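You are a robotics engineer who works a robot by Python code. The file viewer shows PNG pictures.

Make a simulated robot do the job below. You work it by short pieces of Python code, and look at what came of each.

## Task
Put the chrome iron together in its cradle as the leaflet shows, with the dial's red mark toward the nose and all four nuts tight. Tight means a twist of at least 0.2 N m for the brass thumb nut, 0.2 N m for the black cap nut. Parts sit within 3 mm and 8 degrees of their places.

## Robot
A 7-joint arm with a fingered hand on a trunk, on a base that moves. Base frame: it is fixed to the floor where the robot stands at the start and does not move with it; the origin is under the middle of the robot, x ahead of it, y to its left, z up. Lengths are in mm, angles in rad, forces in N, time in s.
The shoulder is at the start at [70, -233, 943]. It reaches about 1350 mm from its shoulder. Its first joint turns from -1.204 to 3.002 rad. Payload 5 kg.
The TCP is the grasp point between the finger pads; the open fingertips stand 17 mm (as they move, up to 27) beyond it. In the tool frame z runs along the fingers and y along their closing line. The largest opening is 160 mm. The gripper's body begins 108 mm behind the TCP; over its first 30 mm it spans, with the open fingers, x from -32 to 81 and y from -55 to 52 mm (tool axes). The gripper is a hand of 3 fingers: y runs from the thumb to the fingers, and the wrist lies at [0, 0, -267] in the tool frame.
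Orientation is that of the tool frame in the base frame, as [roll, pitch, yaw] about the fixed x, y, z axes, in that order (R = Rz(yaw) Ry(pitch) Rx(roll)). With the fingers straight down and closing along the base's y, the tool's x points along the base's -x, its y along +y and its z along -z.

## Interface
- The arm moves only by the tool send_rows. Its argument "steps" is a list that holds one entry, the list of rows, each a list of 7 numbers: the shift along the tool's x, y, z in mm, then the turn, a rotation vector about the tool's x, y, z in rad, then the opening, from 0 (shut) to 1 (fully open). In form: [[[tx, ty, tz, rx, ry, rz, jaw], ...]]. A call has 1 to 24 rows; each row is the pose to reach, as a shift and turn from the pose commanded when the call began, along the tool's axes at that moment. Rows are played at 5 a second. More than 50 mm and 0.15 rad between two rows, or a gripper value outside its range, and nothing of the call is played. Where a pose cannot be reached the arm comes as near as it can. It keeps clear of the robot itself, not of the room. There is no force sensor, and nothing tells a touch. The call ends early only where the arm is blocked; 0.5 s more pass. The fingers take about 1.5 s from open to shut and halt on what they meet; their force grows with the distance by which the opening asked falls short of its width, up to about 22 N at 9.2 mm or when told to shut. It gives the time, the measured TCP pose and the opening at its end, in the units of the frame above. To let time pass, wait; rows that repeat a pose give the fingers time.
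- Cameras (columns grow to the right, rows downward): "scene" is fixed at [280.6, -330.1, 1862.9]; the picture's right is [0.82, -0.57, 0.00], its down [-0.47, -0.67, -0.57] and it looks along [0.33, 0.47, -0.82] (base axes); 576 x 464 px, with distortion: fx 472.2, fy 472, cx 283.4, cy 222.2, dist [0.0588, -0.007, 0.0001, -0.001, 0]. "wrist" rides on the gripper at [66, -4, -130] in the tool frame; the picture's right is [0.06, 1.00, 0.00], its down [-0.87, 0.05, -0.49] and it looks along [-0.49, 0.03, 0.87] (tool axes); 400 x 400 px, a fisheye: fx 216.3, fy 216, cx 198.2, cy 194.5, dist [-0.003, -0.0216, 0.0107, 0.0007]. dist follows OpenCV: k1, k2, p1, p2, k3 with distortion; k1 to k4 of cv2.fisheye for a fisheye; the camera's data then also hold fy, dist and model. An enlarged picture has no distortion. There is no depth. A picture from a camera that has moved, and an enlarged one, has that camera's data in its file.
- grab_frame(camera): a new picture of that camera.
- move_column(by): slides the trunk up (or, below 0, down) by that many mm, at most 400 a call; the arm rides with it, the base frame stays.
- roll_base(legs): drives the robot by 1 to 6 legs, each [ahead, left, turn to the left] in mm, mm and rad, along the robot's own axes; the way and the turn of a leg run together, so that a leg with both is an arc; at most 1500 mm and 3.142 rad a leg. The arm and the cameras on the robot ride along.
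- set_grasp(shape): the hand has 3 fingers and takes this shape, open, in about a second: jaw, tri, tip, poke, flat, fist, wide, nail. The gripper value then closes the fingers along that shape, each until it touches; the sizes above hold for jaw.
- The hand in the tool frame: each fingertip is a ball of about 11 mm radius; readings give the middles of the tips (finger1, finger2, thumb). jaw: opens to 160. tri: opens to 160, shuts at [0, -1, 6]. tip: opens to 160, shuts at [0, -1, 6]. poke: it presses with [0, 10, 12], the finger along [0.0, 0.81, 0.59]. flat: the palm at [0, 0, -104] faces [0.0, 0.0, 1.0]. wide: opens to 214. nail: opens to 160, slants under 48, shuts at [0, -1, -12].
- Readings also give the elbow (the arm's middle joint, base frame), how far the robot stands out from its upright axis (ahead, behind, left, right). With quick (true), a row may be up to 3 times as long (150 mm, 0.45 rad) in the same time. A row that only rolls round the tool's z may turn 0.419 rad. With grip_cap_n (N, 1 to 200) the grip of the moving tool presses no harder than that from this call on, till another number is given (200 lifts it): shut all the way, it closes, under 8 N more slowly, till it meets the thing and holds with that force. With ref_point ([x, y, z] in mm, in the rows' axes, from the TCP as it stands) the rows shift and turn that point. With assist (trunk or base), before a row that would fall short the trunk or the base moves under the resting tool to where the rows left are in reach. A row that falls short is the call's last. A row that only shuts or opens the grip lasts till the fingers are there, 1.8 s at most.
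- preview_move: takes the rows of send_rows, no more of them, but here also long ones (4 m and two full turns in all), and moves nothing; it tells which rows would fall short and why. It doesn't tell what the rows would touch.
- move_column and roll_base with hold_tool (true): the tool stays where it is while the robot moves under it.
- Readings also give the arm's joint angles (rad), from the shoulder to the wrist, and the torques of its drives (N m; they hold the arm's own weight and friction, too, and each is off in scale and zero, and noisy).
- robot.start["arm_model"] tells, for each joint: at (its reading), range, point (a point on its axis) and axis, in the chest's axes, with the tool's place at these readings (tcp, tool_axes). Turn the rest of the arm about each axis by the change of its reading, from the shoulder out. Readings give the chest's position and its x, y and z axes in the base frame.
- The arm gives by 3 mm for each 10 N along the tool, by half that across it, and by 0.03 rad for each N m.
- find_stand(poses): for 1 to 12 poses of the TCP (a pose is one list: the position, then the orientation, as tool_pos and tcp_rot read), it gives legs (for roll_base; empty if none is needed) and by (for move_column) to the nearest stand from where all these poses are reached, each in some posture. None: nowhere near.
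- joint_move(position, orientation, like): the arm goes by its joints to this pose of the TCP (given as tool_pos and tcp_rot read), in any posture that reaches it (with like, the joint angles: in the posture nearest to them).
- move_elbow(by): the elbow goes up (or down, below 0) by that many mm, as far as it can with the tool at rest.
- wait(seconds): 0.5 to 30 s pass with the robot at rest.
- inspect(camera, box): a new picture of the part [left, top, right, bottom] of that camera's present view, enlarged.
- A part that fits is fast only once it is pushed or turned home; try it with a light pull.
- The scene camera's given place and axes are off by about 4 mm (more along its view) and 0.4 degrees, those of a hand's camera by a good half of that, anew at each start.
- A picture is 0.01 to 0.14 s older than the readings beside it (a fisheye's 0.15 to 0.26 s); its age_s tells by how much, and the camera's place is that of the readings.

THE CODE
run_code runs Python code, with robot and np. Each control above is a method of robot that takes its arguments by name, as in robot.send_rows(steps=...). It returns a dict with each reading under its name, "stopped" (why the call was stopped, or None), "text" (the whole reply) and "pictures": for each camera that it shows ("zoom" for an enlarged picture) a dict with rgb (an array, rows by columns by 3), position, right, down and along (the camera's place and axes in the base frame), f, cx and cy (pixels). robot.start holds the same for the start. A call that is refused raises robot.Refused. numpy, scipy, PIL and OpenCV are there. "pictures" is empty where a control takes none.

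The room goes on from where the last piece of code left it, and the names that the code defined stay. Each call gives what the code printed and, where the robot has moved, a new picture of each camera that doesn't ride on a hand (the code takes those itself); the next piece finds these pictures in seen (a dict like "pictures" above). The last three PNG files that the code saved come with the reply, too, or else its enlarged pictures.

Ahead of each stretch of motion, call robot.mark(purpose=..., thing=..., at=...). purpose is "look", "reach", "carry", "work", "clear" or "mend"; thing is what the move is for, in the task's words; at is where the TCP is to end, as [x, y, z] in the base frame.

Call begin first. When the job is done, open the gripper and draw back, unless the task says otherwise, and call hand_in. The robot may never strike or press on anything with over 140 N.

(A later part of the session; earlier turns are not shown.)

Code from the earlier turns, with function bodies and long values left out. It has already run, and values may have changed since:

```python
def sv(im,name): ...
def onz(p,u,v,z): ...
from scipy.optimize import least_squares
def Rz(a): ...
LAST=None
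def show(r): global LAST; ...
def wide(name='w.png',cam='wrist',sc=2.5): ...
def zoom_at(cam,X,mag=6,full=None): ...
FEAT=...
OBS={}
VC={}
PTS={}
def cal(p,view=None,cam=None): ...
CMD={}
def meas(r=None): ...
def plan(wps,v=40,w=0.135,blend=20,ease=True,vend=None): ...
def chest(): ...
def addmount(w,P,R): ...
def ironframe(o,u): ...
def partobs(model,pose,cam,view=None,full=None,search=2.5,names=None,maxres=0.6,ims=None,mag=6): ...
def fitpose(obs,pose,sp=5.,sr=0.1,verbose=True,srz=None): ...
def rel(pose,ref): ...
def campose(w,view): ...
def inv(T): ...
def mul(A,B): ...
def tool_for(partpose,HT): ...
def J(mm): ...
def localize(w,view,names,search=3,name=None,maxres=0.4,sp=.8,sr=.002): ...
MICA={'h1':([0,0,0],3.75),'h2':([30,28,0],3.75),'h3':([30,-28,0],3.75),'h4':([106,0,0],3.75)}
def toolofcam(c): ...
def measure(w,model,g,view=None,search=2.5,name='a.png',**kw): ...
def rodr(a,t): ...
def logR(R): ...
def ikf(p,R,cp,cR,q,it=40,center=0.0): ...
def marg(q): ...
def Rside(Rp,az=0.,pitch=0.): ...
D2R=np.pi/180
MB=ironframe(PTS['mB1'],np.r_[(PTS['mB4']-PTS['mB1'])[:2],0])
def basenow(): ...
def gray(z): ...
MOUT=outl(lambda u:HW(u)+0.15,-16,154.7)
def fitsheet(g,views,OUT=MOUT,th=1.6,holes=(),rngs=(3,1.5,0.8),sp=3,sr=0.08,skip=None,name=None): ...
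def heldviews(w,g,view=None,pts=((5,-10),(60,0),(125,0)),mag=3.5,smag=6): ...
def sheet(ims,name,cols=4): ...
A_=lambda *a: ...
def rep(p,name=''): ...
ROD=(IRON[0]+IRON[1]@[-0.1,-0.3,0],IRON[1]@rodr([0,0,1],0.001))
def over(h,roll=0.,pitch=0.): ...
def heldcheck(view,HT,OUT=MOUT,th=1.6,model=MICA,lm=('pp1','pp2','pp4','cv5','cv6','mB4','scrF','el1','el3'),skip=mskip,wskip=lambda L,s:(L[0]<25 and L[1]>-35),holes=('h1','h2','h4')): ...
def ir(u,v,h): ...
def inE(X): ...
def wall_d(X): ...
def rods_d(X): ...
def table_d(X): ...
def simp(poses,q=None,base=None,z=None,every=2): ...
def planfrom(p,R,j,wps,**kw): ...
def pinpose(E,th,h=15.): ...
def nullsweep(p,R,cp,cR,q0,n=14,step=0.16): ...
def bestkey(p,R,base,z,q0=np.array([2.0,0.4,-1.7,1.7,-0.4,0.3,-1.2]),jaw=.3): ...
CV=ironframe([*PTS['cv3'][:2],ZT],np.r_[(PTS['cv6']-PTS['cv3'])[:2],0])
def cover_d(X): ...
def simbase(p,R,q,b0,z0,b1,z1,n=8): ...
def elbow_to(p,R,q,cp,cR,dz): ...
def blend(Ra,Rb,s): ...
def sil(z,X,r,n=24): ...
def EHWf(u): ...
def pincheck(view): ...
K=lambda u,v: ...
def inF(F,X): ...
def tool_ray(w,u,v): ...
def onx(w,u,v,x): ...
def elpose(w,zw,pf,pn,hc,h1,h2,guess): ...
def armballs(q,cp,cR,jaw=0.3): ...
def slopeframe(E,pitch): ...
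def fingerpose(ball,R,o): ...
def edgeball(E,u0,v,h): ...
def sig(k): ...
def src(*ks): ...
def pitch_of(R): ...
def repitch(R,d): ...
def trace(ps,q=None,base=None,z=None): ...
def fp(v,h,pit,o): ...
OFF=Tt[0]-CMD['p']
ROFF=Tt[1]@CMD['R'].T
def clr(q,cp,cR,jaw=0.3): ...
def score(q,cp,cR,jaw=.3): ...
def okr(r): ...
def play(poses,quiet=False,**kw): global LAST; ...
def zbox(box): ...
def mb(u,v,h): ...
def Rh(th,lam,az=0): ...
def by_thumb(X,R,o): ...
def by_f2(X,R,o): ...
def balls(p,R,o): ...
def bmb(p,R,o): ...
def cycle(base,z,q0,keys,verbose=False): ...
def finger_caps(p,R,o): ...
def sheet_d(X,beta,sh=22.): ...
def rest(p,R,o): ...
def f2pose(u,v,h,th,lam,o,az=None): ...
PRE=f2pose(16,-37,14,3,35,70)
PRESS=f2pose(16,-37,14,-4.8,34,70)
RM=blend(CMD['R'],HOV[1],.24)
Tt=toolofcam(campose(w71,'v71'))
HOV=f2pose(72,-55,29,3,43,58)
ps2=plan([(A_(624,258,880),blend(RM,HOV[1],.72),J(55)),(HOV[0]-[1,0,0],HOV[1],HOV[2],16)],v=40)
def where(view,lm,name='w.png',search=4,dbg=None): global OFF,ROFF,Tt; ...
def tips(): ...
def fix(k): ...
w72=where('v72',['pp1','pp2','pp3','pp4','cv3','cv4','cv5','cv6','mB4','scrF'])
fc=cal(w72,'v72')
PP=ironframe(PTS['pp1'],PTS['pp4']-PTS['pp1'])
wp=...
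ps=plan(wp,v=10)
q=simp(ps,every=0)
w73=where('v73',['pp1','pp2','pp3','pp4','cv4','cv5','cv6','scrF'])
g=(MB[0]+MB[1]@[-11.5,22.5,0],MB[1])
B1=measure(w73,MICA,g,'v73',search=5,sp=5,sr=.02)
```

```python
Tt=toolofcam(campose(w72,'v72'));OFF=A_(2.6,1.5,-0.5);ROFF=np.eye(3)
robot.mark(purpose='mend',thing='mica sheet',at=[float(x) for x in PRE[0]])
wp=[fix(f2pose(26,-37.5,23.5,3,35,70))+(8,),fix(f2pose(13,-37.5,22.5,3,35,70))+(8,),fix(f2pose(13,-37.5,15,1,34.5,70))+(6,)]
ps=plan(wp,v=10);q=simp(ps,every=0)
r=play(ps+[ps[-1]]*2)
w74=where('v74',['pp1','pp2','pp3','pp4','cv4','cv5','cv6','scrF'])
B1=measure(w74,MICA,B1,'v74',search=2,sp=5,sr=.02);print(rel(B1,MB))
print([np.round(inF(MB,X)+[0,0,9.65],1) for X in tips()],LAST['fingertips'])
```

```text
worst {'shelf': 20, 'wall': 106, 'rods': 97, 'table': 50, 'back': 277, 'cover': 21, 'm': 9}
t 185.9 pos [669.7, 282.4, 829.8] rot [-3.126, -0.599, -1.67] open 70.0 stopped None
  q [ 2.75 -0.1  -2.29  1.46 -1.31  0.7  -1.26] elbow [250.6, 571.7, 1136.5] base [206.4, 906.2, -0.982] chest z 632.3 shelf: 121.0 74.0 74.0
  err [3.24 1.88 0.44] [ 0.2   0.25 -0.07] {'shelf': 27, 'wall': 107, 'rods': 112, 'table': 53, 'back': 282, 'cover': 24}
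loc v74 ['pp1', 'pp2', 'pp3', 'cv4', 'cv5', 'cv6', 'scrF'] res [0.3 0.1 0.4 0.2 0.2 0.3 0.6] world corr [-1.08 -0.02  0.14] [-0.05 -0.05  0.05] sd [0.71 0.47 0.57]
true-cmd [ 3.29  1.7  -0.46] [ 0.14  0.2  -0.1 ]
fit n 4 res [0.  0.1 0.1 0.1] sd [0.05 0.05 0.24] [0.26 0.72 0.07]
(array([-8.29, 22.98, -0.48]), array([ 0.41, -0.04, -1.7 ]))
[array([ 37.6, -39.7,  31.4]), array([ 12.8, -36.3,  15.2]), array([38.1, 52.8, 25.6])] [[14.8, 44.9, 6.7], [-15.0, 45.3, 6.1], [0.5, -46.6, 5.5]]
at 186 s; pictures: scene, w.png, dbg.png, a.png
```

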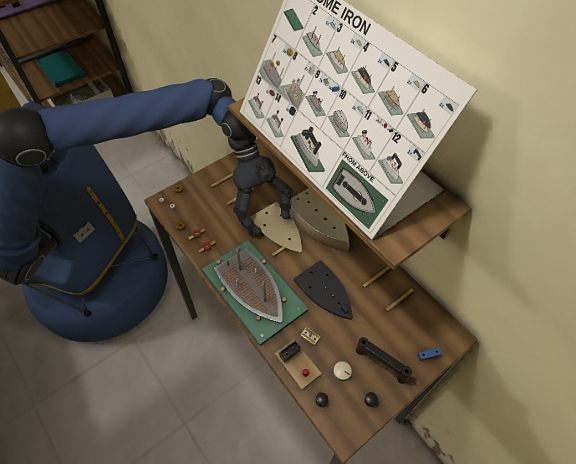

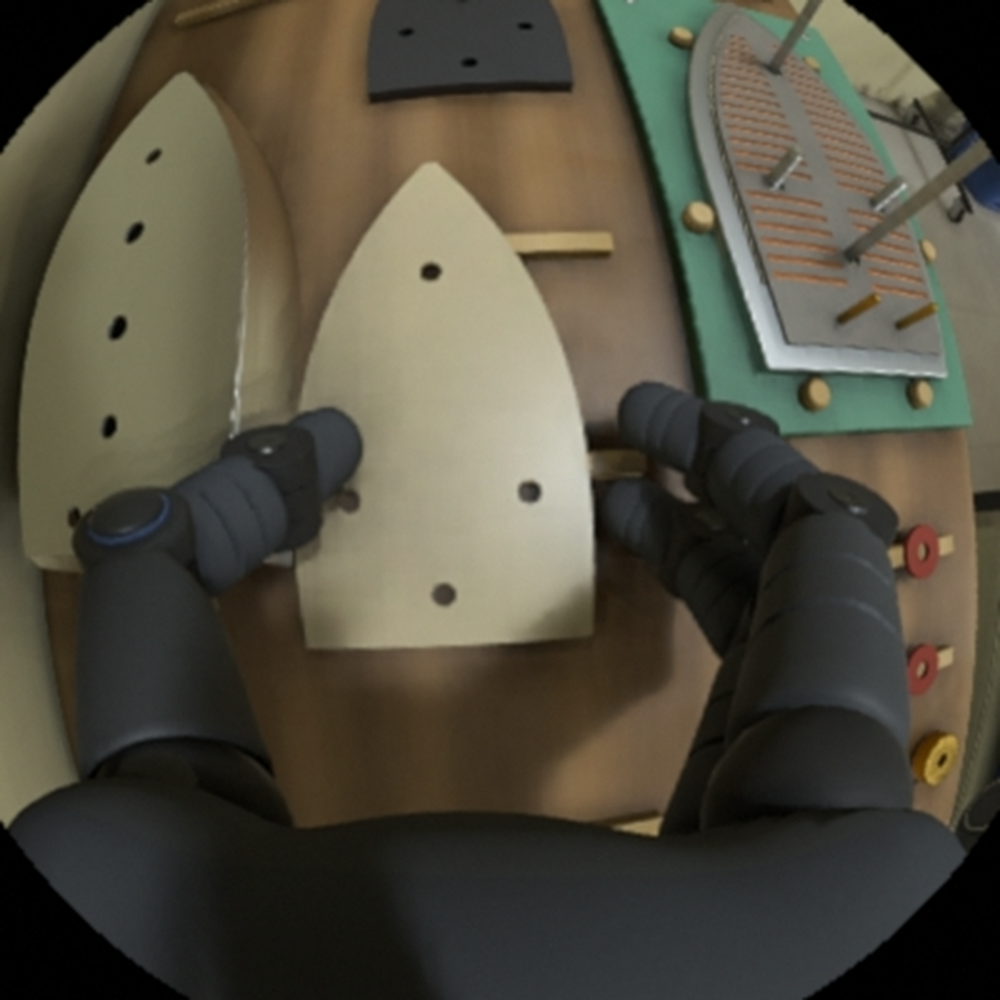

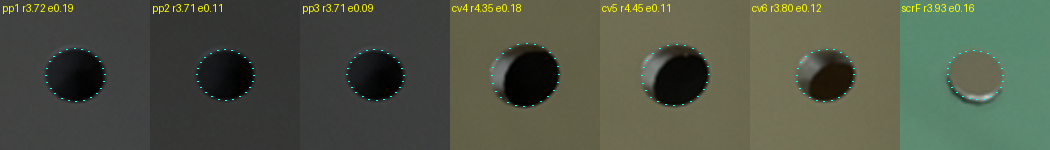

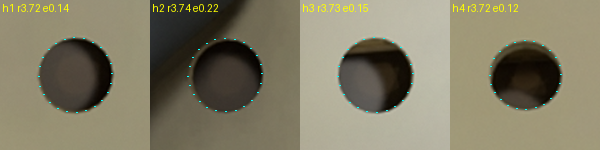

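```python
robot.mark(purpose='work',thing='mica sheet',at=[float(x) for x in PRESS[0]])
PRESS=f2pose(13,-36.3,14.3,-4.8,34,70);print(*bmb(PRESS[0],PRESS[1],70))
ps=plan([fix(PRESS)+(4,)],v=4,w=.04);q=simp(ps,every=0)
r=play(ps+[ps[-1]]*2)
w75=wide('w.png');z=cal(zoom_at('scene',mb(50,20,15),mag=6));sv(z['rgb'],'a.png');print(LAST['fingertips'])
```

```text
[ 37.8 -38.4  31.1] [ 13.  -36.3  14.3] [37.7 54.4 15.8]
worst {'shelf': 30, 'wall': 94, 'rods': 107, 'table': 47, 'back': 282, 'cover': 9, 'm': 9}
t 187.4 pos [672.0, 281.6, 826.3] rot [3.057, -0.597, -1.616] open 70.7 stopped None
  q [ 2.74 -0.17 -2.33  1.41 -1.36  0.77 -1.36] elbow [278.0, 591.5, 1130.2] base [206.4, 906.3, -0.982] chest z 632.4 shelf: 124.0 77.0 77.0
  err [3.84 1.45 2.44] [-0.23 -0.57 -0.3 ] {'shelf': 31, 'wall': 93, 'rods': 117, 'table': 52, 'back': 290, 'cover': 14}
[[14.8, 44.9, 6.7], [-15.0, 45.3, 6.1], [0.5, -46.6, 5.5]]
at 187 s; pictures: scene, w.png, a.png
```

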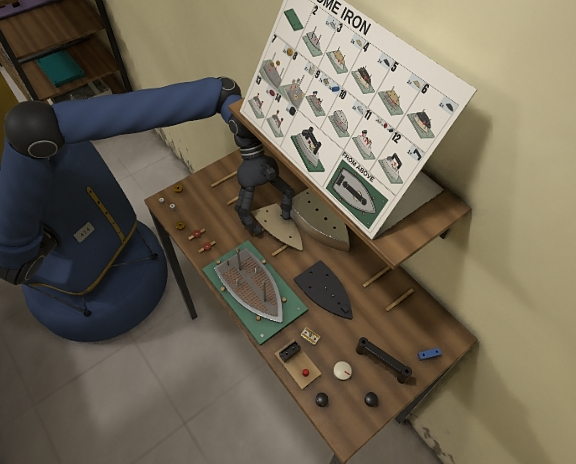

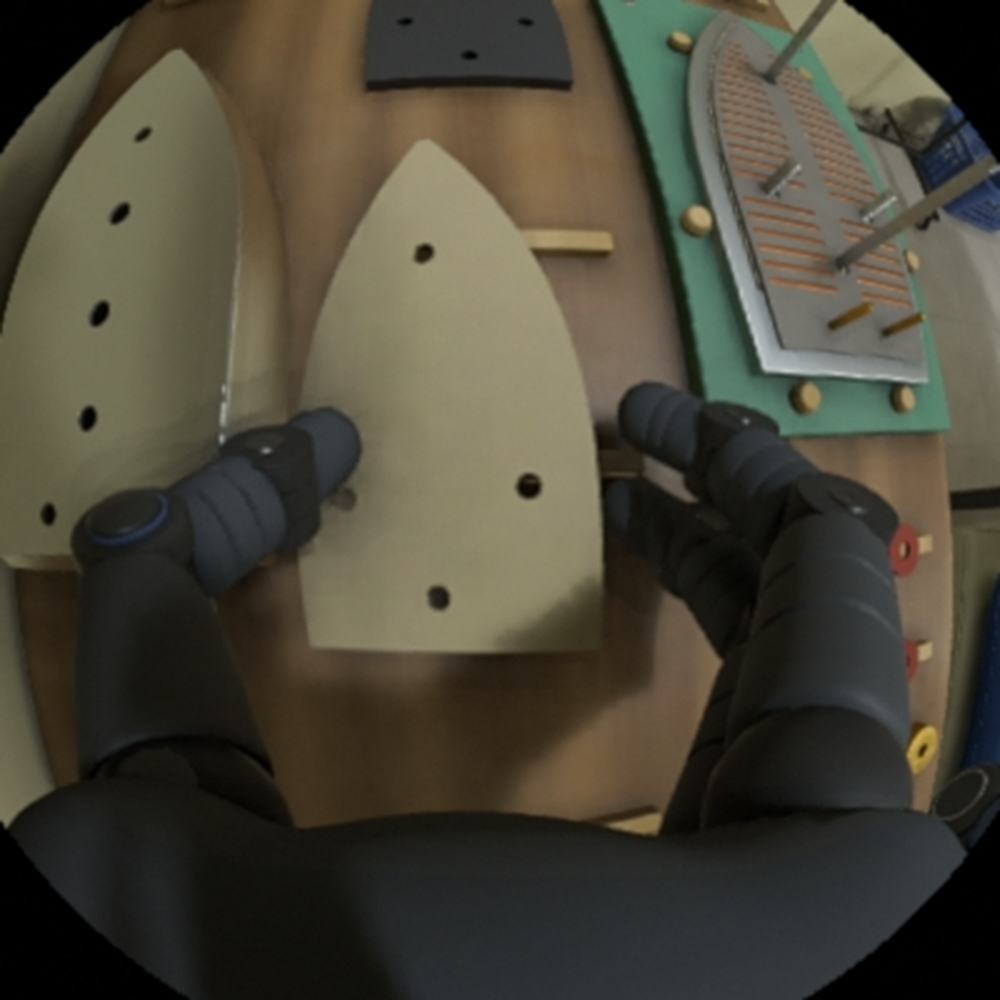

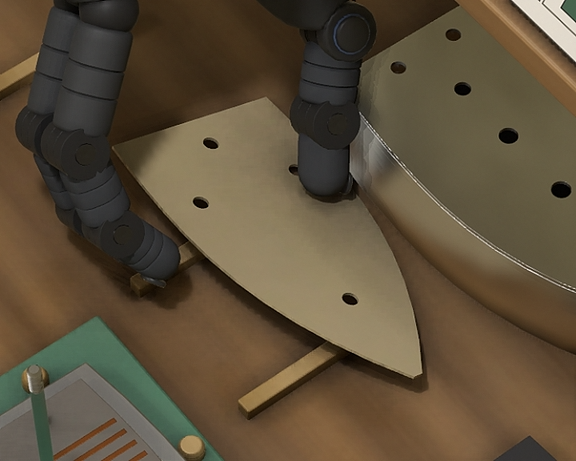

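```python
OFF0,ROFF0=OFF.copy(),ROFF.copy()
addmount(w75,*meas());localize(w75,'v75',['pp1','pp2','pp3','cv3','cv4','cv5','cv6'],search=4,maxres=.6,sp=3,sr=.005,name='dbg.png')
Tt=toolofcam(campose(w75,'v75'));print(Tt[0]-CMD['p'],np.degrees(logR(Tt[1]@CMD['R'].T)))
c_=mb(30,44,9.6);Rr=MB[1]@rodr([1,0,0],-18*D2R)@MB[1].T;g=(c_+Rr@(B1[0]-c_),Rr@B1[1])
ims=[];ob=partobs(MICA,g,'wrist','v75',w75,search=3,ims=ims,names=['h1','h3','h4']);ob+=partobs(MICA,g,'scene',search=3,ims=ims,mag=10,names=['h1','h3','h4'])
B2=fitpose(ob,g,sp=3,sr=.05);sheet(ims,'a.png',8);print(rel(B2,MB))
for u in (0,20,45,60): print(u,[np.round(inF(MB,B2[0]+B2[1]@[u,s*EHWf(u),-1.6])+[0,0,9.65],1) for s in (-1,1)])
print([np.round(inF(MB,X)+[0,0,9.65],1) for X in tips()])
```

```text
loc v75 ['pp1', 'pp2', 'pp3', 'cv3', 'cv4', 'cv5', 'cv6'] res [0.3 0.4 0.5 0.8 0.3 0.7 0.9] world corr [-3.13 -1.11 -1.89] [-0.17 -0.27  0.39] sd [0.66 0.51 0.55]
[1.98 1.4  1.04] [-0.46 -0.94  0.12]
fit n 6 res [9.4 4.  8.4 7.5 3.8 5.8] sd [0.04 0.04 0.08] [0.09 0.26 0.05]
(array([-7.62, 23.65,  8.24]), array([-20.27,   0.09,  -1.13]))
0 [array([ -8.5, -20.1,  32.4]), array([-6.7, 66.3,  0.5])]
20 [array([ 11.5, -21.2,  32.6]), array([13.3, 66.6,  0.2])]
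45 [array([ 36.5, -21.3,  32.6]), array([38.3, 65.8,  0.3])]
60 [array([ 51.5, -19.9,  32. ]), array([53.2, 63.8,  1.1])]
[array([ 38.5, -39. ,  31. ]), array([ 13.6, -37. ,  14.6]), array([38.5, 52.7, 18.2])]
at 187 s; pictures: dbg.png, a.png
```

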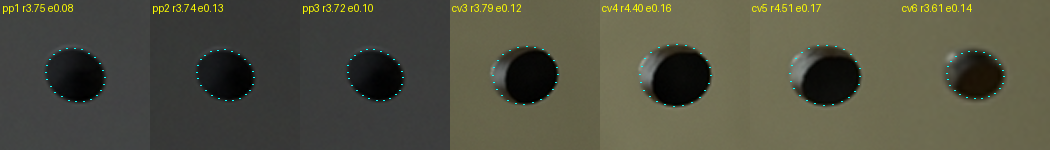

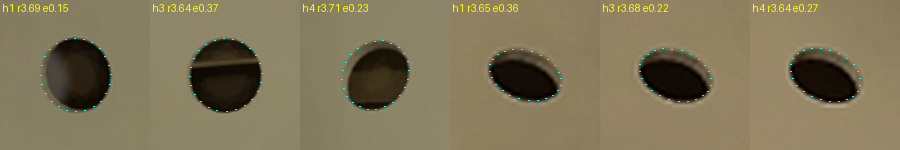

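```python
OFF,ROFF=OFF0,ROFF0
IN1=f2pose(13.8,-28.8,14.3,-5.2,34,62.4);print(*bmb(IN1[0],IN1[1],62.4))
RO=[f2pose(14,-25.2,14.4,6,34,48),f2pose(14.5,-20.3,14.7,20,25,38),f2pose(15.3,-14,15,33,11,30),f2pose(15.5,-8,17.5,43,0,26),f2pose(15.5,1,28,46,0,18),f2pose(15.5,2,29,46,0,0)]
robot.mark(purpose='reach',thing='mica sheet',at=[float(x) for x in RO[-1][0]])
ps=plan([fix(IN1)+(1.6,),fix(IN1)]+[fix(k)+(7,) for k in RO],v=7,w=.09);print(len(ps));q=simp(ps,every=0)
r=play(ps+[ps[-1]]*3,grip_cap_n=15)
w76=wide('w.png');z=cal(zoom_at('scene',mb(50,20,15),mag=5));sv(z['rgb'],'a.png');print(LAST['fingertips'])
```

```text
[ 38.6 -30.8  31.1] [ 13.8 -28.8  14.3] [37.5 54.4 15.8]
19
worst {'shelf': 22, 'wall': 89, 'rods': 21, 'table': 23, 'back': 199, 'cover': 8, 'm': 8}
t 192.3 pos [665.9, 278.1, 840.3] rot [-2.34, -0.007, -1.659] open 0.4 stopped None
  q [ 2.48  0.6  -1.86  1.8  -0.81  0.41 -0.91] elbow [-19.0, 305.3, 1005.6] base [206.4, 906.3, -0.982] chest z 632.6 shelf: 262.0 206.0 195.0
  err [ 3.29  0.53 -0.72] [-0.25  0.3  -0.05] {'shelf': 156, 'wall': 175, 'rods': 24, 'table': 20, 'back': 207, 'cover': 100}
[[14.7, 8.8, 7.2], [-14.9, 9.0, 6.3], [0.1, -11.2, 5.0]]
at 192 s; pictures: scene, w.png, a.png
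```

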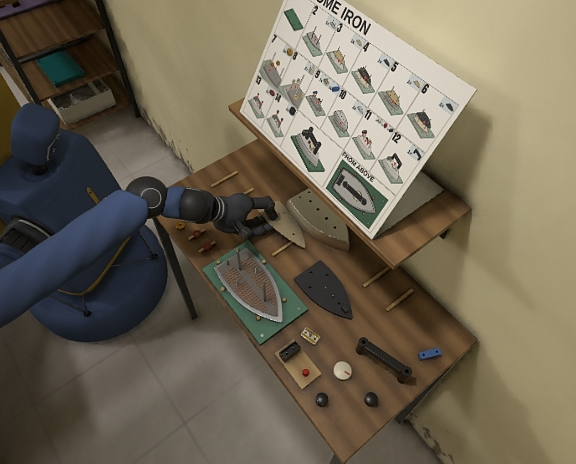

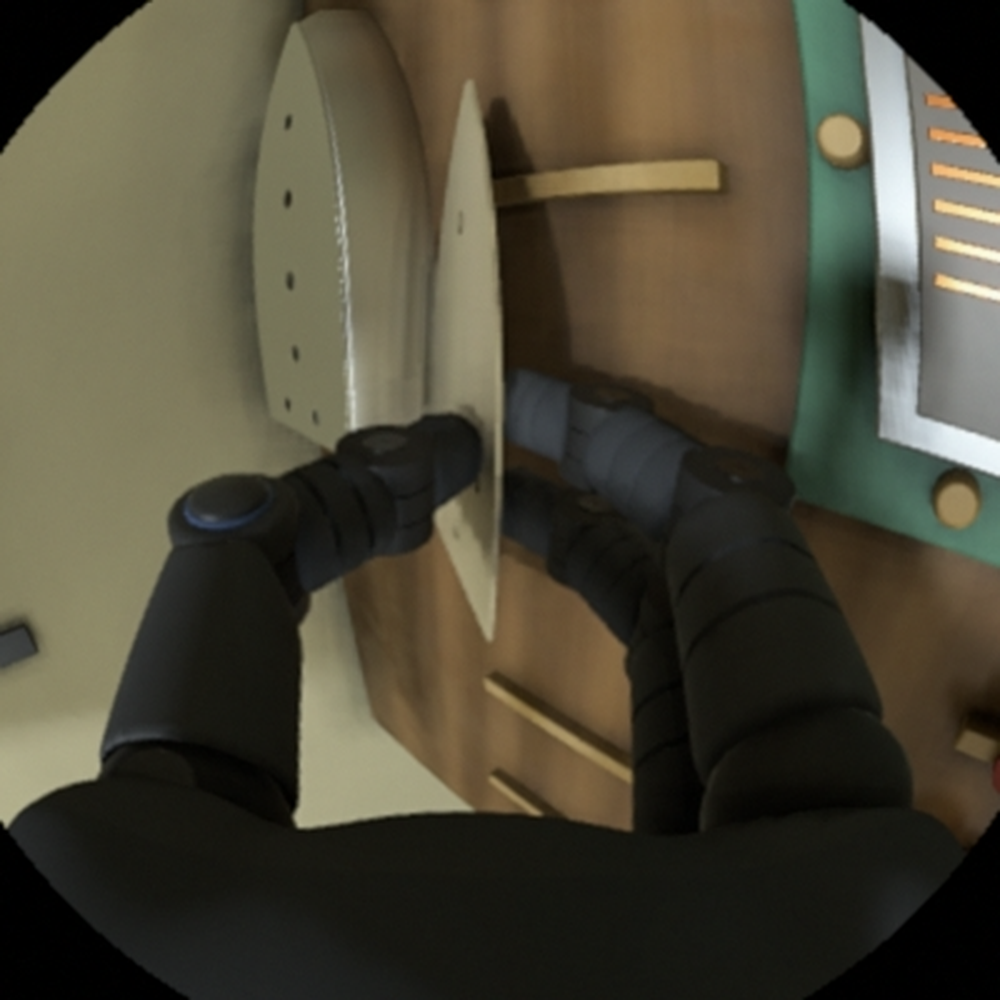

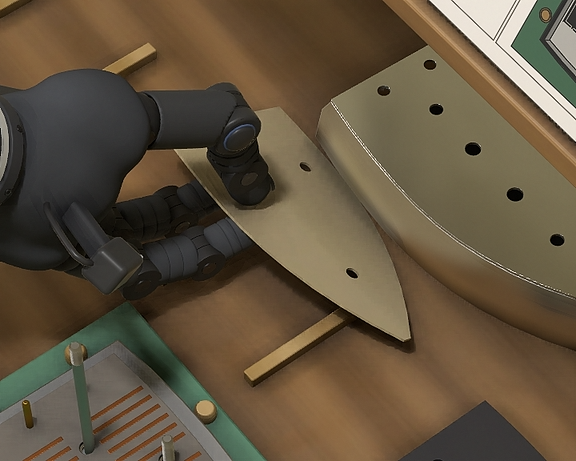

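```python
p0_=CMD['p'].copy();R0_=CMD['R'].copy()
Rl=Rside(ROD[1],-9*D2R,4*D2R)
L1=(p0_+[-12,0,35],blend(R0_,Rl,.2),0,14);L2=(p0_+[-30,-15,125],blend(R0_,Rl,.62),0,35);L3=(A_(600,225,1000),blend(R0_,Rl,.9),0,35)
ps=plan([L1,L2,L3],v=35,w=.11);q1=simp(ps,every=2)
cp,cR=chest()
for dz in (-150,-200,-250):
    q2=elbow_to(L3[0],L3[1],q1,cp,cR,dz)
    w,qe,els=cycle(basenow(),632,q2,[L3[:2],(ir(38,-20,180),Rl),(ir(38,-28,115),Rl),(ir(38,-28,60),Rl),(ir(31,-75,62),Rl)]);print(dz,q2,w,els)
```

```text
0 [661. 278. 847.] [ 2.47  0.62 -1.86  1.81 -0.8   0.4  -0.91] {'shelf': 157, 'wall': 190, 'rods': 19, 'table': 31, 'back': 198, 'cover': 106, 'm': 49} [ -31.  298. 1000.]
2 [653. 278. 870.] [ 2.47  0.67 -1.83  1.85 -0.75  0.34 -0.89] {'shelf': 149, 'wall': 205, 'rods': 17, 'table': 48, 'back': 173, 'cover': 132, 'm': 49} [-56. 293. 988.]
4 [642. 270. 921.] [ 2.47  0.74 -1.8   1.87 -0.67  0.26 -0.89] {'shelf': 120, 'wall': 229, 'rods': 41, 'table': 86, 'back': 138, 'cover': 165, 'm': 49} [-91. 286. 968.]
6 [625. 253. 974.] [ 2.44  0.82 -1.76  1.9  -0.56  0.16 -0.91] {'shelf': 93, 'wall': 259, 'rods': 37, 'table': 126, 'back': 103, 'cover': 195, 'm': 52} [-126.  277.  939.]
8 [ 600.  225. 1000.] [ 2.4   0.9  -1.74  1.91 -0.45  0.1  -0.96] {'shelf': 108, 'wall': 294, 'rods': 21, 'table': 142, 'back': 71, 'cover': 219, 'm': 56} [-157.  268.  905.]
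worst {'shelf': 93, 'wall': 190, 'rods': 17, 'table': 31, 'back': 71, 'cover': 106, 'm': 49}
-150 [ 1.82  0.8  -0.88  1.88 -0.97 -0.04 -1.16] {'shelf': 120, 'wall': 313, 'rods': 8, 'table': 8, 'back': -9, 'cover': 229, 'm': 42} [array([-138.,  195.,  710.]), array([-172.,  204.,  671.]), array([-194.,  213.,  643.]), array([-239.,  237.,  642.])]
-200 [ 1.67  0.68 -0.62  1.86 -1.17 -0.12 -1.23] {'shelf': 120, 'wall': 313, 'rods': 8, 'table': 8, 'back': 58, 'cover': 229, 'm': 30} [array([-69., 170., 661.]), array([-102.,  178.,  612.]), array([-125.,  188.,  574.]), array([-171.,  206.,  574.])]
-250 [ 1.55  0.47 -0.3   1.83 -1.46 -0.27 -1.3 ] {'shelf': 120, 'wall': 313, 'rods': 8, 'table': 8, 'back': 217, 'cover': 229, 'm': 0} [array([ 58., 157., 612.]), array([ 37., 163., 550.]), array([ 24., 174., 497.]), array([-11., 177., 496.])]
at 192 s; pictures: none, as the robot has not moved
```

```python
robot.mark(purpose='carry',thing='mica sheet',at=[float(x) for x in ir(38,-33,60)])
L1=(p0_+[-11,7,35],blend(R0_,Rl,.18),0,14);L2=(p0_+[-28,0,125],blend(R0_,Rl,.6),0,35);L3=(A_(600,225,1008),blend(R0_,Rl,.92),0,35)
ps=plan([L1,L2,L3],v=35,w=.11);q1=simp(ps,every=0)
r=play(ps)
r=show(robot.move_elbow(by=-215))
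w77=where('v77',['pp1','pp2','pp3','pp4','cv3','cv4','cv5','cv6'],search=5)
z=cal(zoom_at('scene',Tt[0]+[20,-30,0],mag=5));sv(z['rgb'],'a.png')
```

```text
worst {'shelf': 91, 'wall': 190, 'rods': 19, 'table': 32, 'back': 72, 'cover': 106, 'm': 48}
t 194.6 pos [606.9, 224.8, 1006.1] rot [-1.701, -0.003, -1.674] open 0.4 stopped None
  q [ 2.41  0.89 -1.75  1.9  -0.44  0.1  -0.95] elbow [-151.2, 271.9, 910.4] base [206.5, 906.3, -0.982] chest z 631.5 shelf: 415.0 327.0 126.0
  err [ 6.9 -0.2 -1.9] [-0.11  0.29  0.07] {'shelf': 92, 'wall': 289, 'rods': 18, 'table': 136, 'back': 76, 'cover': 213}
t 197.7 pos [606.5, 225.1, 1005.6] rot [-1.698, -0.004, -1.674] open 0.4 stopped None
  q [ 1.65  0.64 -0.56  1.86 -1.21 -0.15 -1.24] elbow [43.0, 160.9, 701.4] base [206.4, 906.3, -0.982] chest z 636.4 shelf: 416.0 328.0 126.0
loc v77 ['pp1', 'pp2', 'cv3', 'cv4', 'cv5', 'cv6'] res [1.  0.7 1.5 0.4 1.1 1.8] world corr [-0.77  1.19 -1.26] [-0.98 -0.05  0.35] sd [1.57 1.55 0.86]
true-cmd [ 4.64  3.63 -4.59] [-1.07  0.    0.53]
at 198 s; pictures: scene, w.png, dbg.png, a.png
```

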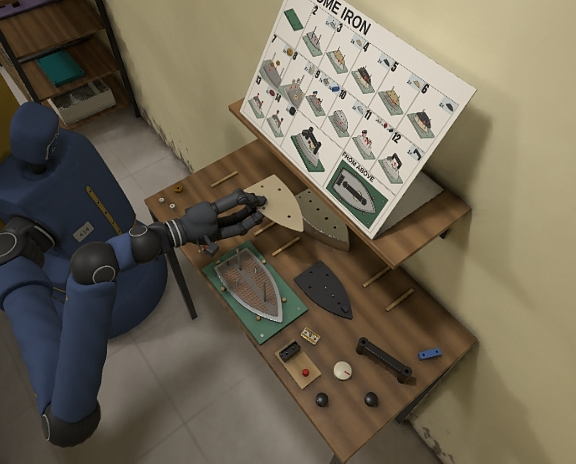

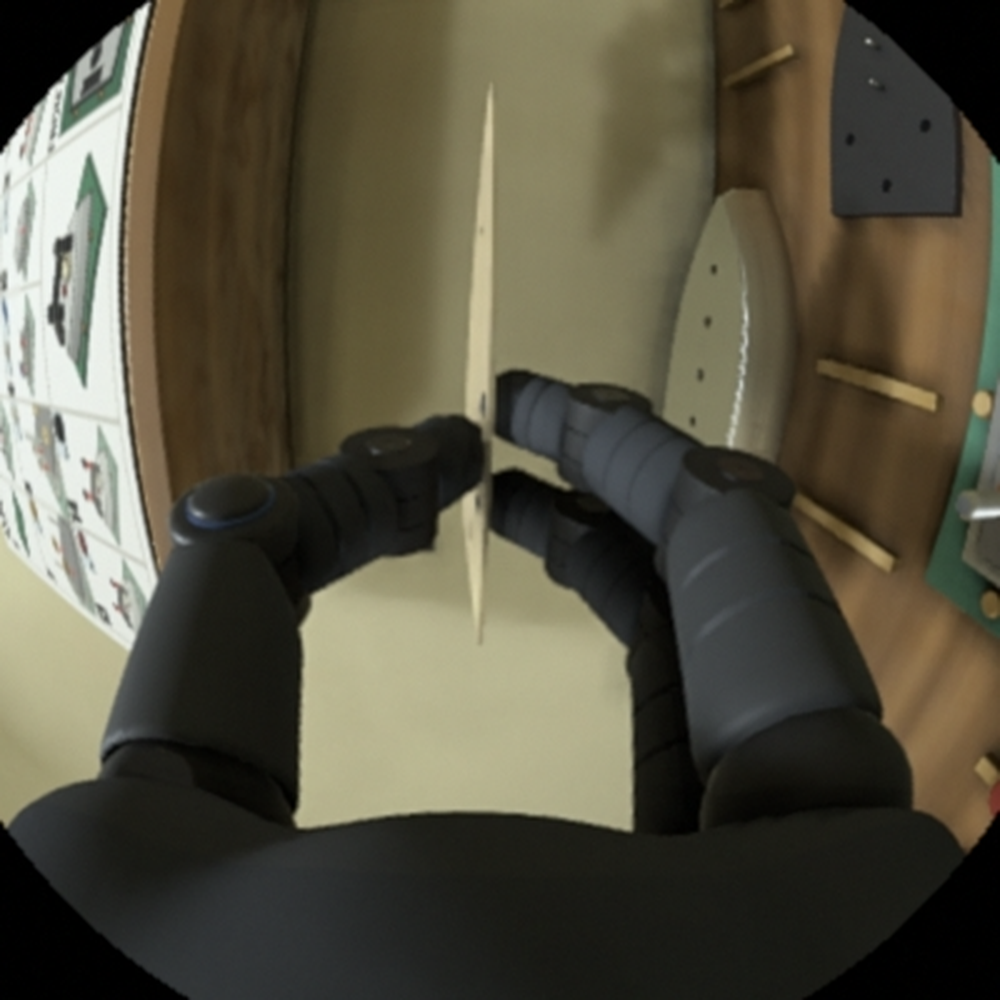

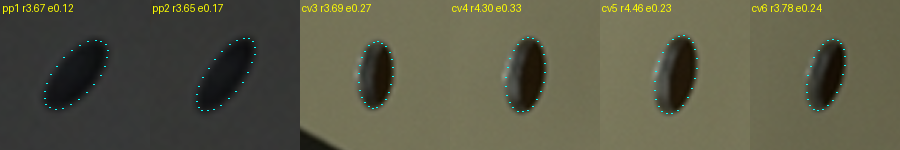

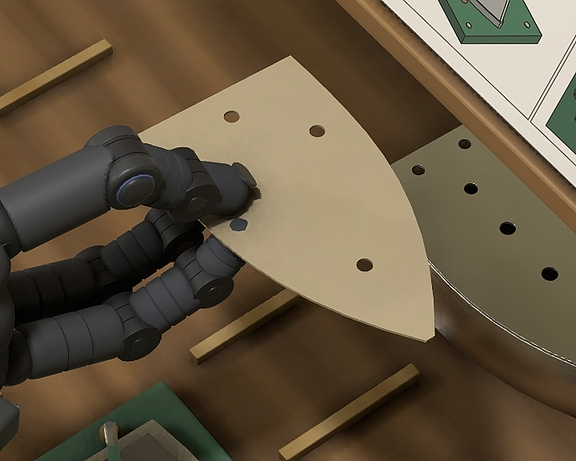

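```python
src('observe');print({k:FEAT[k] for k in FEAT if k.startswith('cv')})
CVM={k:(list(inF(CV,PTS[k])),FEAT[k][1] if isinstance(FEAT[k],(list,tuple)) else FEAT[k]['r']) for k in ['cv1','cv2','cv3','cv4','cv5','cv6']};print(CVM)
ims=[];ob=partobs(CVM,CV,'scene',search=4,ims=ims,mag=12);sheet(ims,'a.png',6)
for n,L,z,uv in ob: print(n,onz(z,*uv,PTS[n][2])-PTS[n])
```

```text
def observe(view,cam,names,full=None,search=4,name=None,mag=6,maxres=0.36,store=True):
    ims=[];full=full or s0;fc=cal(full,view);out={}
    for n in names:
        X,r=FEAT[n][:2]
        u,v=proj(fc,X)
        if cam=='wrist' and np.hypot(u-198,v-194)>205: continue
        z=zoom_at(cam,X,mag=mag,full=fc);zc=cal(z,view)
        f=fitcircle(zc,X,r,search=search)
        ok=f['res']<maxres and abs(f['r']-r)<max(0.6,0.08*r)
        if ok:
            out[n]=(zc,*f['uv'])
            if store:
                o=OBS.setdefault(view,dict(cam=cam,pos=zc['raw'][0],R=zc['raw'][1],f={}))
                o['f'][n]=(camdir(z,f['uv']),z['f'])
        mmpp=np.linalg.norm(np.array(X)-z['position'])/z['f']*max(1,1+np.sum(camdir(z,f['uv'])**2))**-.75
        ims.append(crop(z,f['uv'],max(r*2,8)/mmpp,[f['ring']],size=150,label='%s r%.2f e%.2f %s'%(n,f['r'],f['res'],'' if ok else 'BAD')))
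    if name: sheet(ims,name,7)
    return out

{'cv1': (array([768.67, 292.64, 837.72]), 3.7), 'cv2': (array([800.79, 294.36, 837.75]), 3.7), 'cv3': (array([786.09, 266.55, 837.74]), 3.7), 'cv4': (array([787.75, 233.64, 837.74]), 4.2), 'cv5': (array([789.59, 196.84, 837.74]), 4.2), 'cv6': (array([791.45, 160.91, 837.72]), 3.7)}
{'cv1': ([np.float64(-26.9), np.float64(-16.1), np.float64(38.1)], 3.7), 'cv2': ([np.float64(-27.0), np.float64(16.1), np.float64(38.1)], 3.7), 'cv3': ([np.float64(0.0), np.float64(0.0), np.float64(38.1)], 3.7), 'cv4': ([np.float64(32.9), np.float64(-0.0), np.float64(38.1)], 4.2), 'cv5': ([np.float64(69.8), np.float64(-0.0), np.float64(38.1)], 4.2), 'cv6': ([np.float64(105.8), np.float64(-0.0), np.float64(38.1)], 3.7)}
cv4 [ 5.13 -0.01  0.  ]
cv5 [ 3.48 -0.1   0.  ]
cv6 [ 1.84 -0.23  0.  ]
at 198 s; pictures: a.png
```

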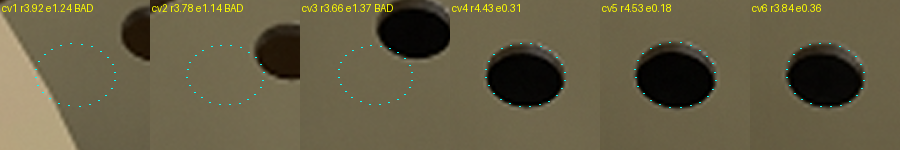

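```python
g=ironframe(CV[0]+[6.6,0,0],Rz(-2.6*D2R)@CV[1][:,0])
ims=[];ob=partobs(CVM,g,'scene',search=2,ims=ims,mag=12)
Xs=np.array([onz(z,*uv,837.74) for n,L,z,uv in ob]);Ls=np.array([L for n,L,z,uv in ob])
s=least_squares(lambda x:np.ravel((Ls@(Rz(x[2])@g[1]).T+g[0]+[x[0],x[1],0]-Xs)[:,:2]),np.zeros(3));print([o[0] for o in ob],s.x,s.fun.round(2))
CV=(g[0]+[s.x[0],s.x[1],0],Rz(s.x[2])@g[1]);print(CV)
for k in CVM:
    PTS[k]=CV[0]+CV[1]@A_(*CVM[k][0]);FEAT[k]=(PTS[k],)+tuple(FEAT[k][1:])
OBS.pop('v77');VC.pop('v77')
localize(w77,'v77',['pp1','pp2','pp3','cv3','cv4','cv5','cv6'],search=4,maxres=.6,sp=3,sr=.005,name='dbg.png')
Tt=toolofcam(campose(w77,'v77'));OFF=Tt[0]-CMD['p'];ROFF=Tt[1]@CMD['R'].T;print(OFF,np.degrees(logR(ROFF)))
zS=cal(zoom_at('scene',Tt[0]+[20,-30,0],mag=5))
Rg=Tt[1]@np.linalg.inv(Rside(np.eye(3),-8*D2R,5*D2R));g=(Tt[0]+Tt[1]@[0,0,5.5]-Rg@[36,-22,-.8],Rg)
pk=[('h1',(231,116)),('h2',(317,131)),('h4',(364,264))]
ob=[(n,A_(*MICA[n][0]),z,A_(*uv)) for n,uv in pk for z in [cal(z_ if False else zoom_at('scene',CMD['p']+[4.64,3.63,-4.59]+[20,-30,0],mag=5))]]
ob+=[('nose',A_(154,0,-.8),cal(w77,'v77'),K(490,84)),('h4',A_(106,0,0),cal(w77,'v77'),K(481,230)),('hc',A_(-19,-45,-.8),cal(w77,'v77'),K(479,645))]
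g=fitpose(ob,g,sp=10,sr=.1)
V=heldviews(w77,g,'v77')
pE=fitsheet(g,V,MOUT,1.6,rngs=(2,1,.6),skip=lambda L,s:(s and 5<L[0]<60 and L[1]<0) or (not s and 10<L[0]<55 and L[1]>0),sp=3,sr=.05,name='a.png')
HTB=mul(inv(Tt),pE);print(HTB);print([inF(pE,X).round(1) for X in tips()]);T5=tool_for(over(114),HTB);print(T5[0],pitch_of(T5[1]))
```

```text
['cv1', 'cv2', 'cv3', 'cv4', 'cv5', 'cv6'] [ 0.02  0.01 -0.  ] [-0.23 -0.06  0.22 -0.05  0.04 -0.03 -0.02  0.02 -0.02  0.02  0.02  0.09]
(array([792.71, 266.56, 799.62]), array([[ 0.01,  1.  ,  0.  ],
       [-1.  ,  0.01,  0.  ],
       [ 0.  ,  0.  ,  1.  ]]))
loc v77 ['pp1', 'pp2', 'cv3', 'cv4', 'cv5', 'cv6'] res [0.1 0.1 0.2 0.1 0.4 0.3] world corr [ 0.57 -0.33 -0.19] [-0.02 -0.02 -0.06] sd [1.36 1.37 0.7 ]
[ 6.34  1.49 -2.7 ] [-0.11  0.03  0.12]
fit n 6 res [ 5.   5.2 13.7 33.7 13.9 15.7] sd [0.15 0.18 0.24] [0.14 0.39 0.11]
edges 34 inl 31 holes [] sd [0.29 0.41 0.29] [0.18 0.35 0.13]
(array([-51.24,   2.91,  36.33]), array([[ 0.99, -0.11, -0.03],
       [-0.03, -0.01, -1.  ],
       [ 0.11,  0.99, -0.01]]))
[array([ 62.2, -37.5,  -7.3]), array([ 31.8, -34.3,  -5.3]), array([ 48.4, -38.2,  13.1])]
[487.26 153.87 935.1 ] 0.6196282080740703
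at 198 s; pictures: dbg.png, a.png
```

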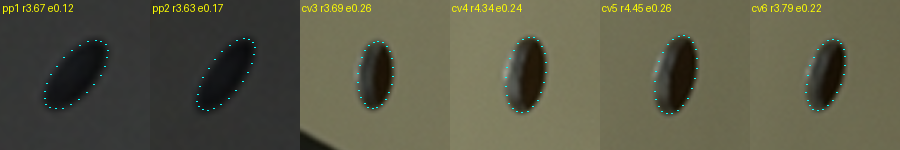

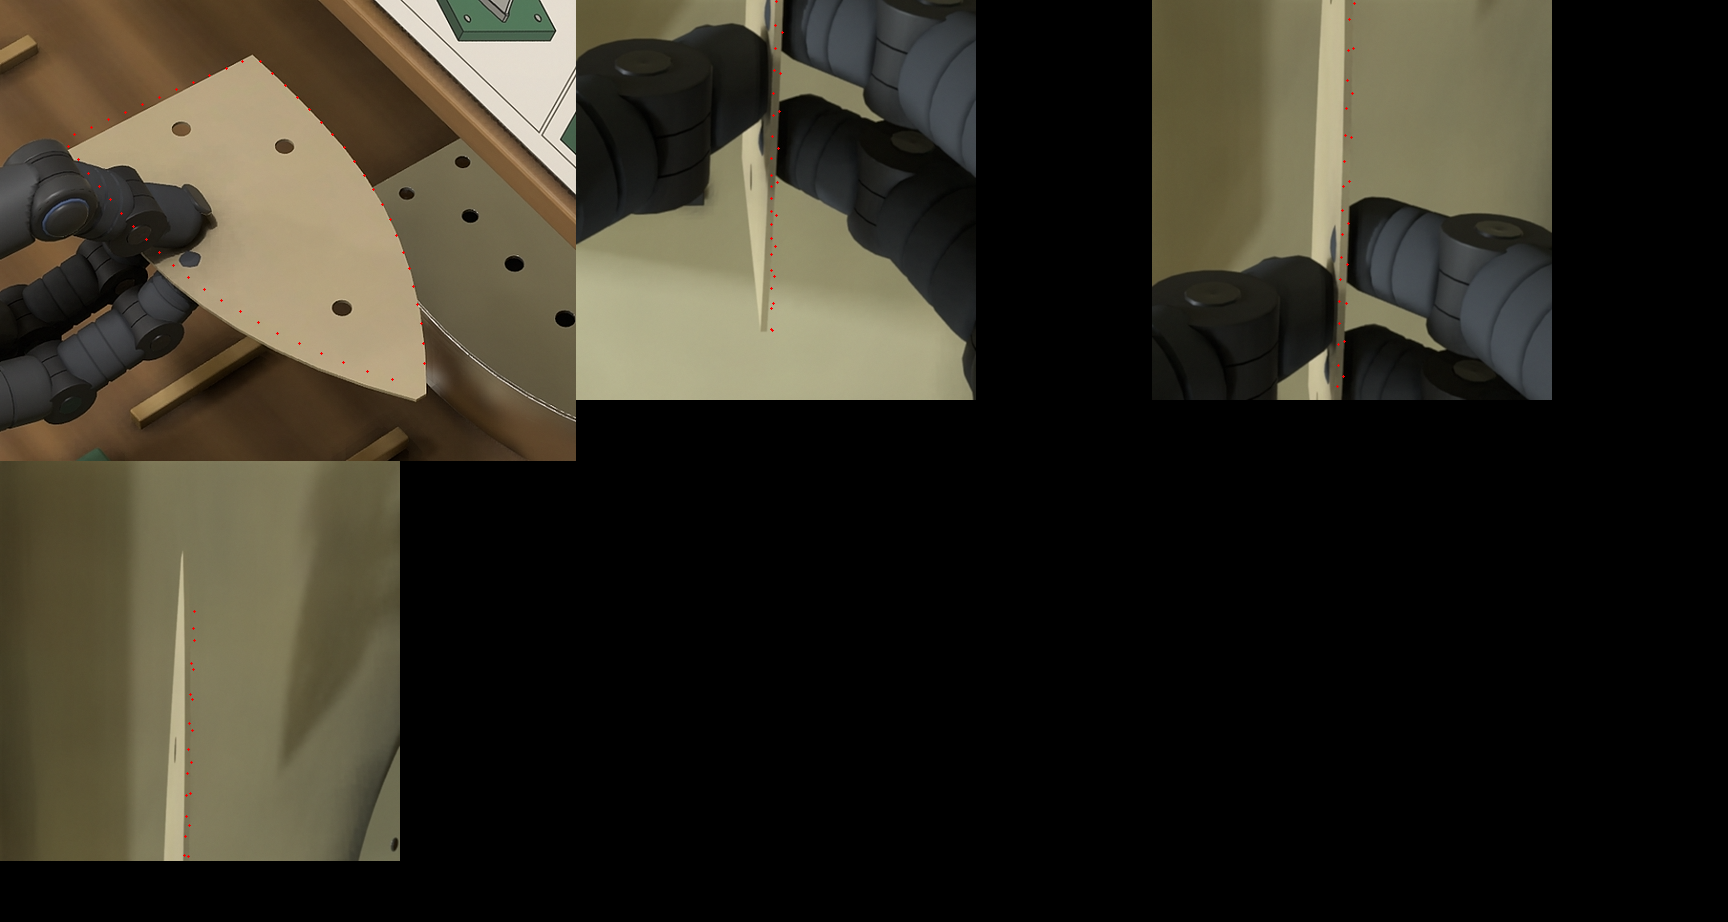

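```python
ob=[(n,A_(*MICA[n][0]),V[0],A_(*uv)) for n,uv in (('h1',(181,128)),('h2',(284,146)),('h4',(342,307.5)))]
ob+=[('nose',A_(155,0,-.8),cal(w77,'v77'),K(490,84)),('h4',A_(106,0,0),cal(w77,'v77'),K(481,230))]
g=(Tt[0]+Tt[1]@[0,0,5.5]-Rg@[36,-22,-.8],Rg)
g=fitpose(ob,g,sp=10,sr=.1)
V=heldviews(w77,g,'v77')
hob=partobs(MICA,g,'scene',search=2,names=['h1','h2','h4'],mag=10)
pE=fitsheet(g,V,MOUT,1.6,rngs=(1,.7,.5),skip=lambda L,s:(s and L[0]<65 and L[1]<0) or (not s and 10<L[0]<55 and L[1]>0),sp=3,sr=.05,name='a.png',holes=hob)
HTB=mul(inv(Tt),pE);print(HTB);print([inF(pE,X).round(1) for X in tips()]);T5=tool_for(over(114),HTB);print(T5[0],pitch_of(T5[1]))
```

```text
fit n 5 res [ 2.5  1.5 14.2 35.3 17.6] sd [0.15 0.18 0.27] [0.13 0.46 0.09]
edges 33 inl 31 holes [ 4.7  0.2 -0.  -0.7  7.7  0.1] sd [0.08 0.09 0.13] [0.09 0.14 0.08]
(array([-50.05,   4.92,  35.37]), array([[ 0.99, -0.13,  0.01],
       [-0.  , -0.1 , -1.  ],
       [ 0.13,  0.99, -0.1 ]]))
[array([ 60.7, -37.5,  -0.1]), array([ 30.4, -33.7,   0.7]), array([ 46.4, -36.1,  19.8])]
[488.22 155.65 942.18] 5.578271003070576
at 198 s; pictures: a.png
```

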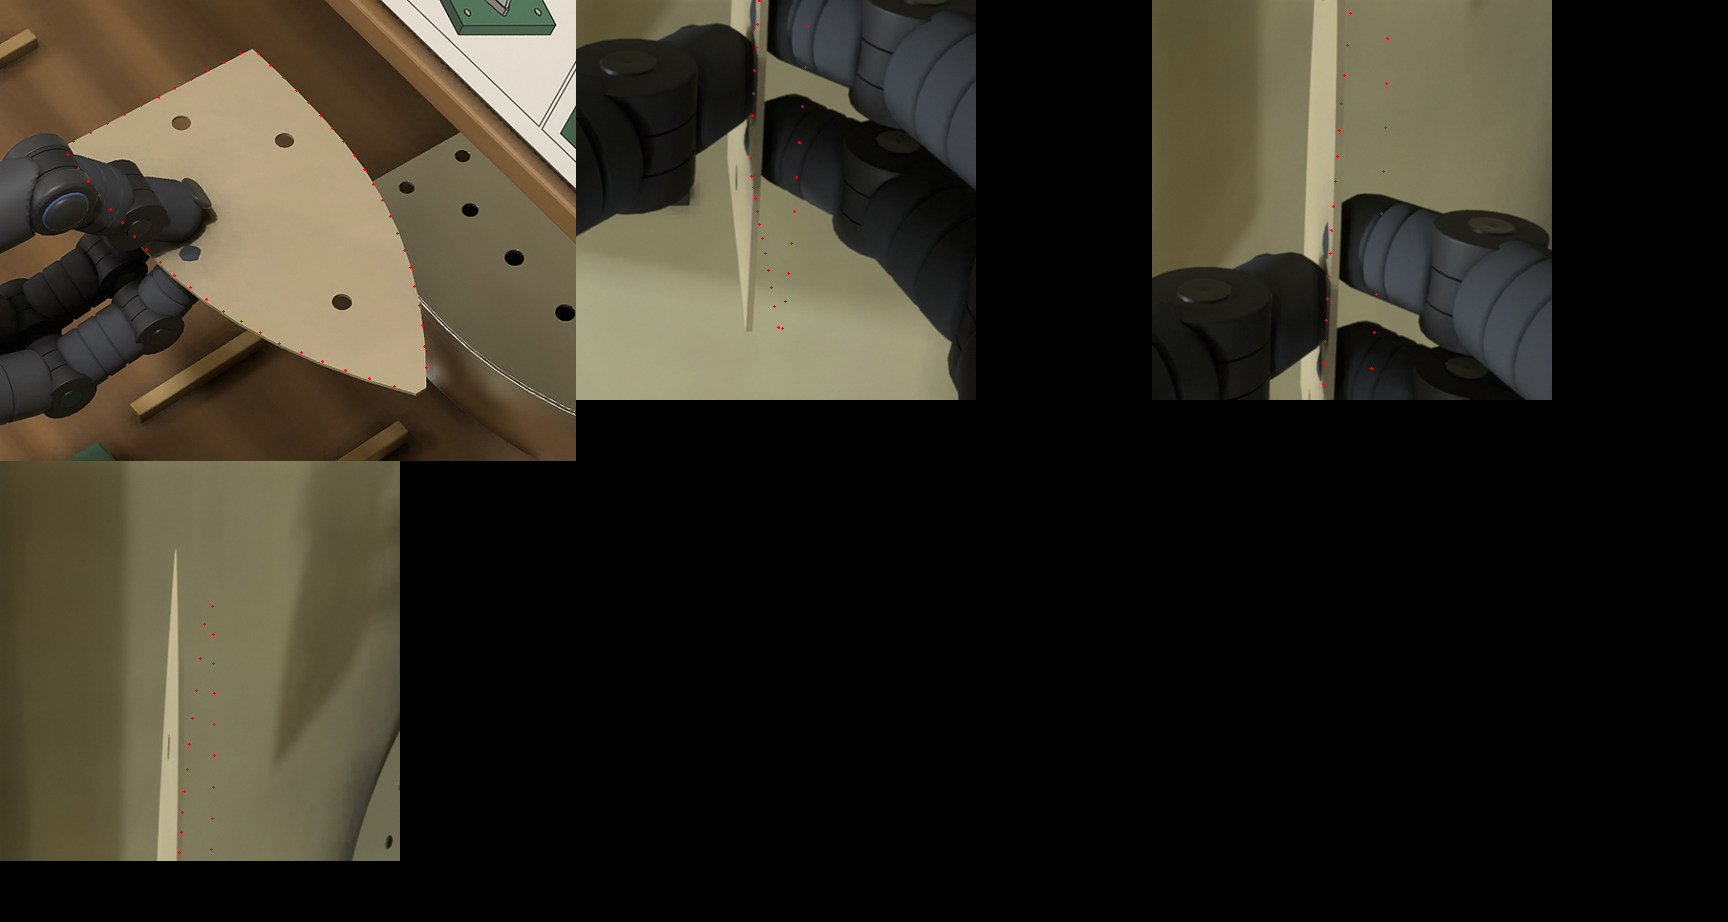

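```python
ob=list(hob)+[('nose',A_(155,0,0),V[3],A_(175.5,88)),('h4',A_(106,0,0),V[3],A_(168,285)),('h1',A_(0,0,0),V[1],A_(161,180))]
g=fitpose(ob,pE,sp=10,sr=.1)
V=heldviews(w77,g,'v77')
pE=fitsheet(g,V,MOUT,1.6,rngs=(1,.7,.5),skip=lambda L,s:(s and L[0]<65 and L[1]<0) or (not s and 10<L[0]<55 and L[1]>0),sp=3,sr=.05,name='a.png',holes=hob)
HTB=mul(inv(Tt),pE);print(HTB);print([inF(pE,X).round(1) for X in tips()]);T5=tool_for(over(114),HTB);print(T5[0],pitch_of(T5[1]))
```

```text
fit n 6 res [1.1 0.  0.3 1.5 1.7 1.9] sd [0.06 0.07 0.1 ] [0.07 0.27 0.05]
edges 75 inl 75 holes [-1.3 -0.9  0.1  1.2  0.5  2.6] sd [0.06 0.08 0.04] [0.04 0.06 0.05]
(array([-43.5 ,  -3.71,  30.77]), array([[ 0.99, -0.12, -0.01],
       [-0.02, -0.09, -1.  ],
       [ 0.11,  0.99, -0.09]]))
[array([ 54.9, -32.4, -10.3]), array([ 24.5, -28.9,  -9. ]), array([ 40.9, -31.3,   9.9])]
[492.81 161.53 932.24] 5.307849612338993
at 198 s; pictures: a.png
```

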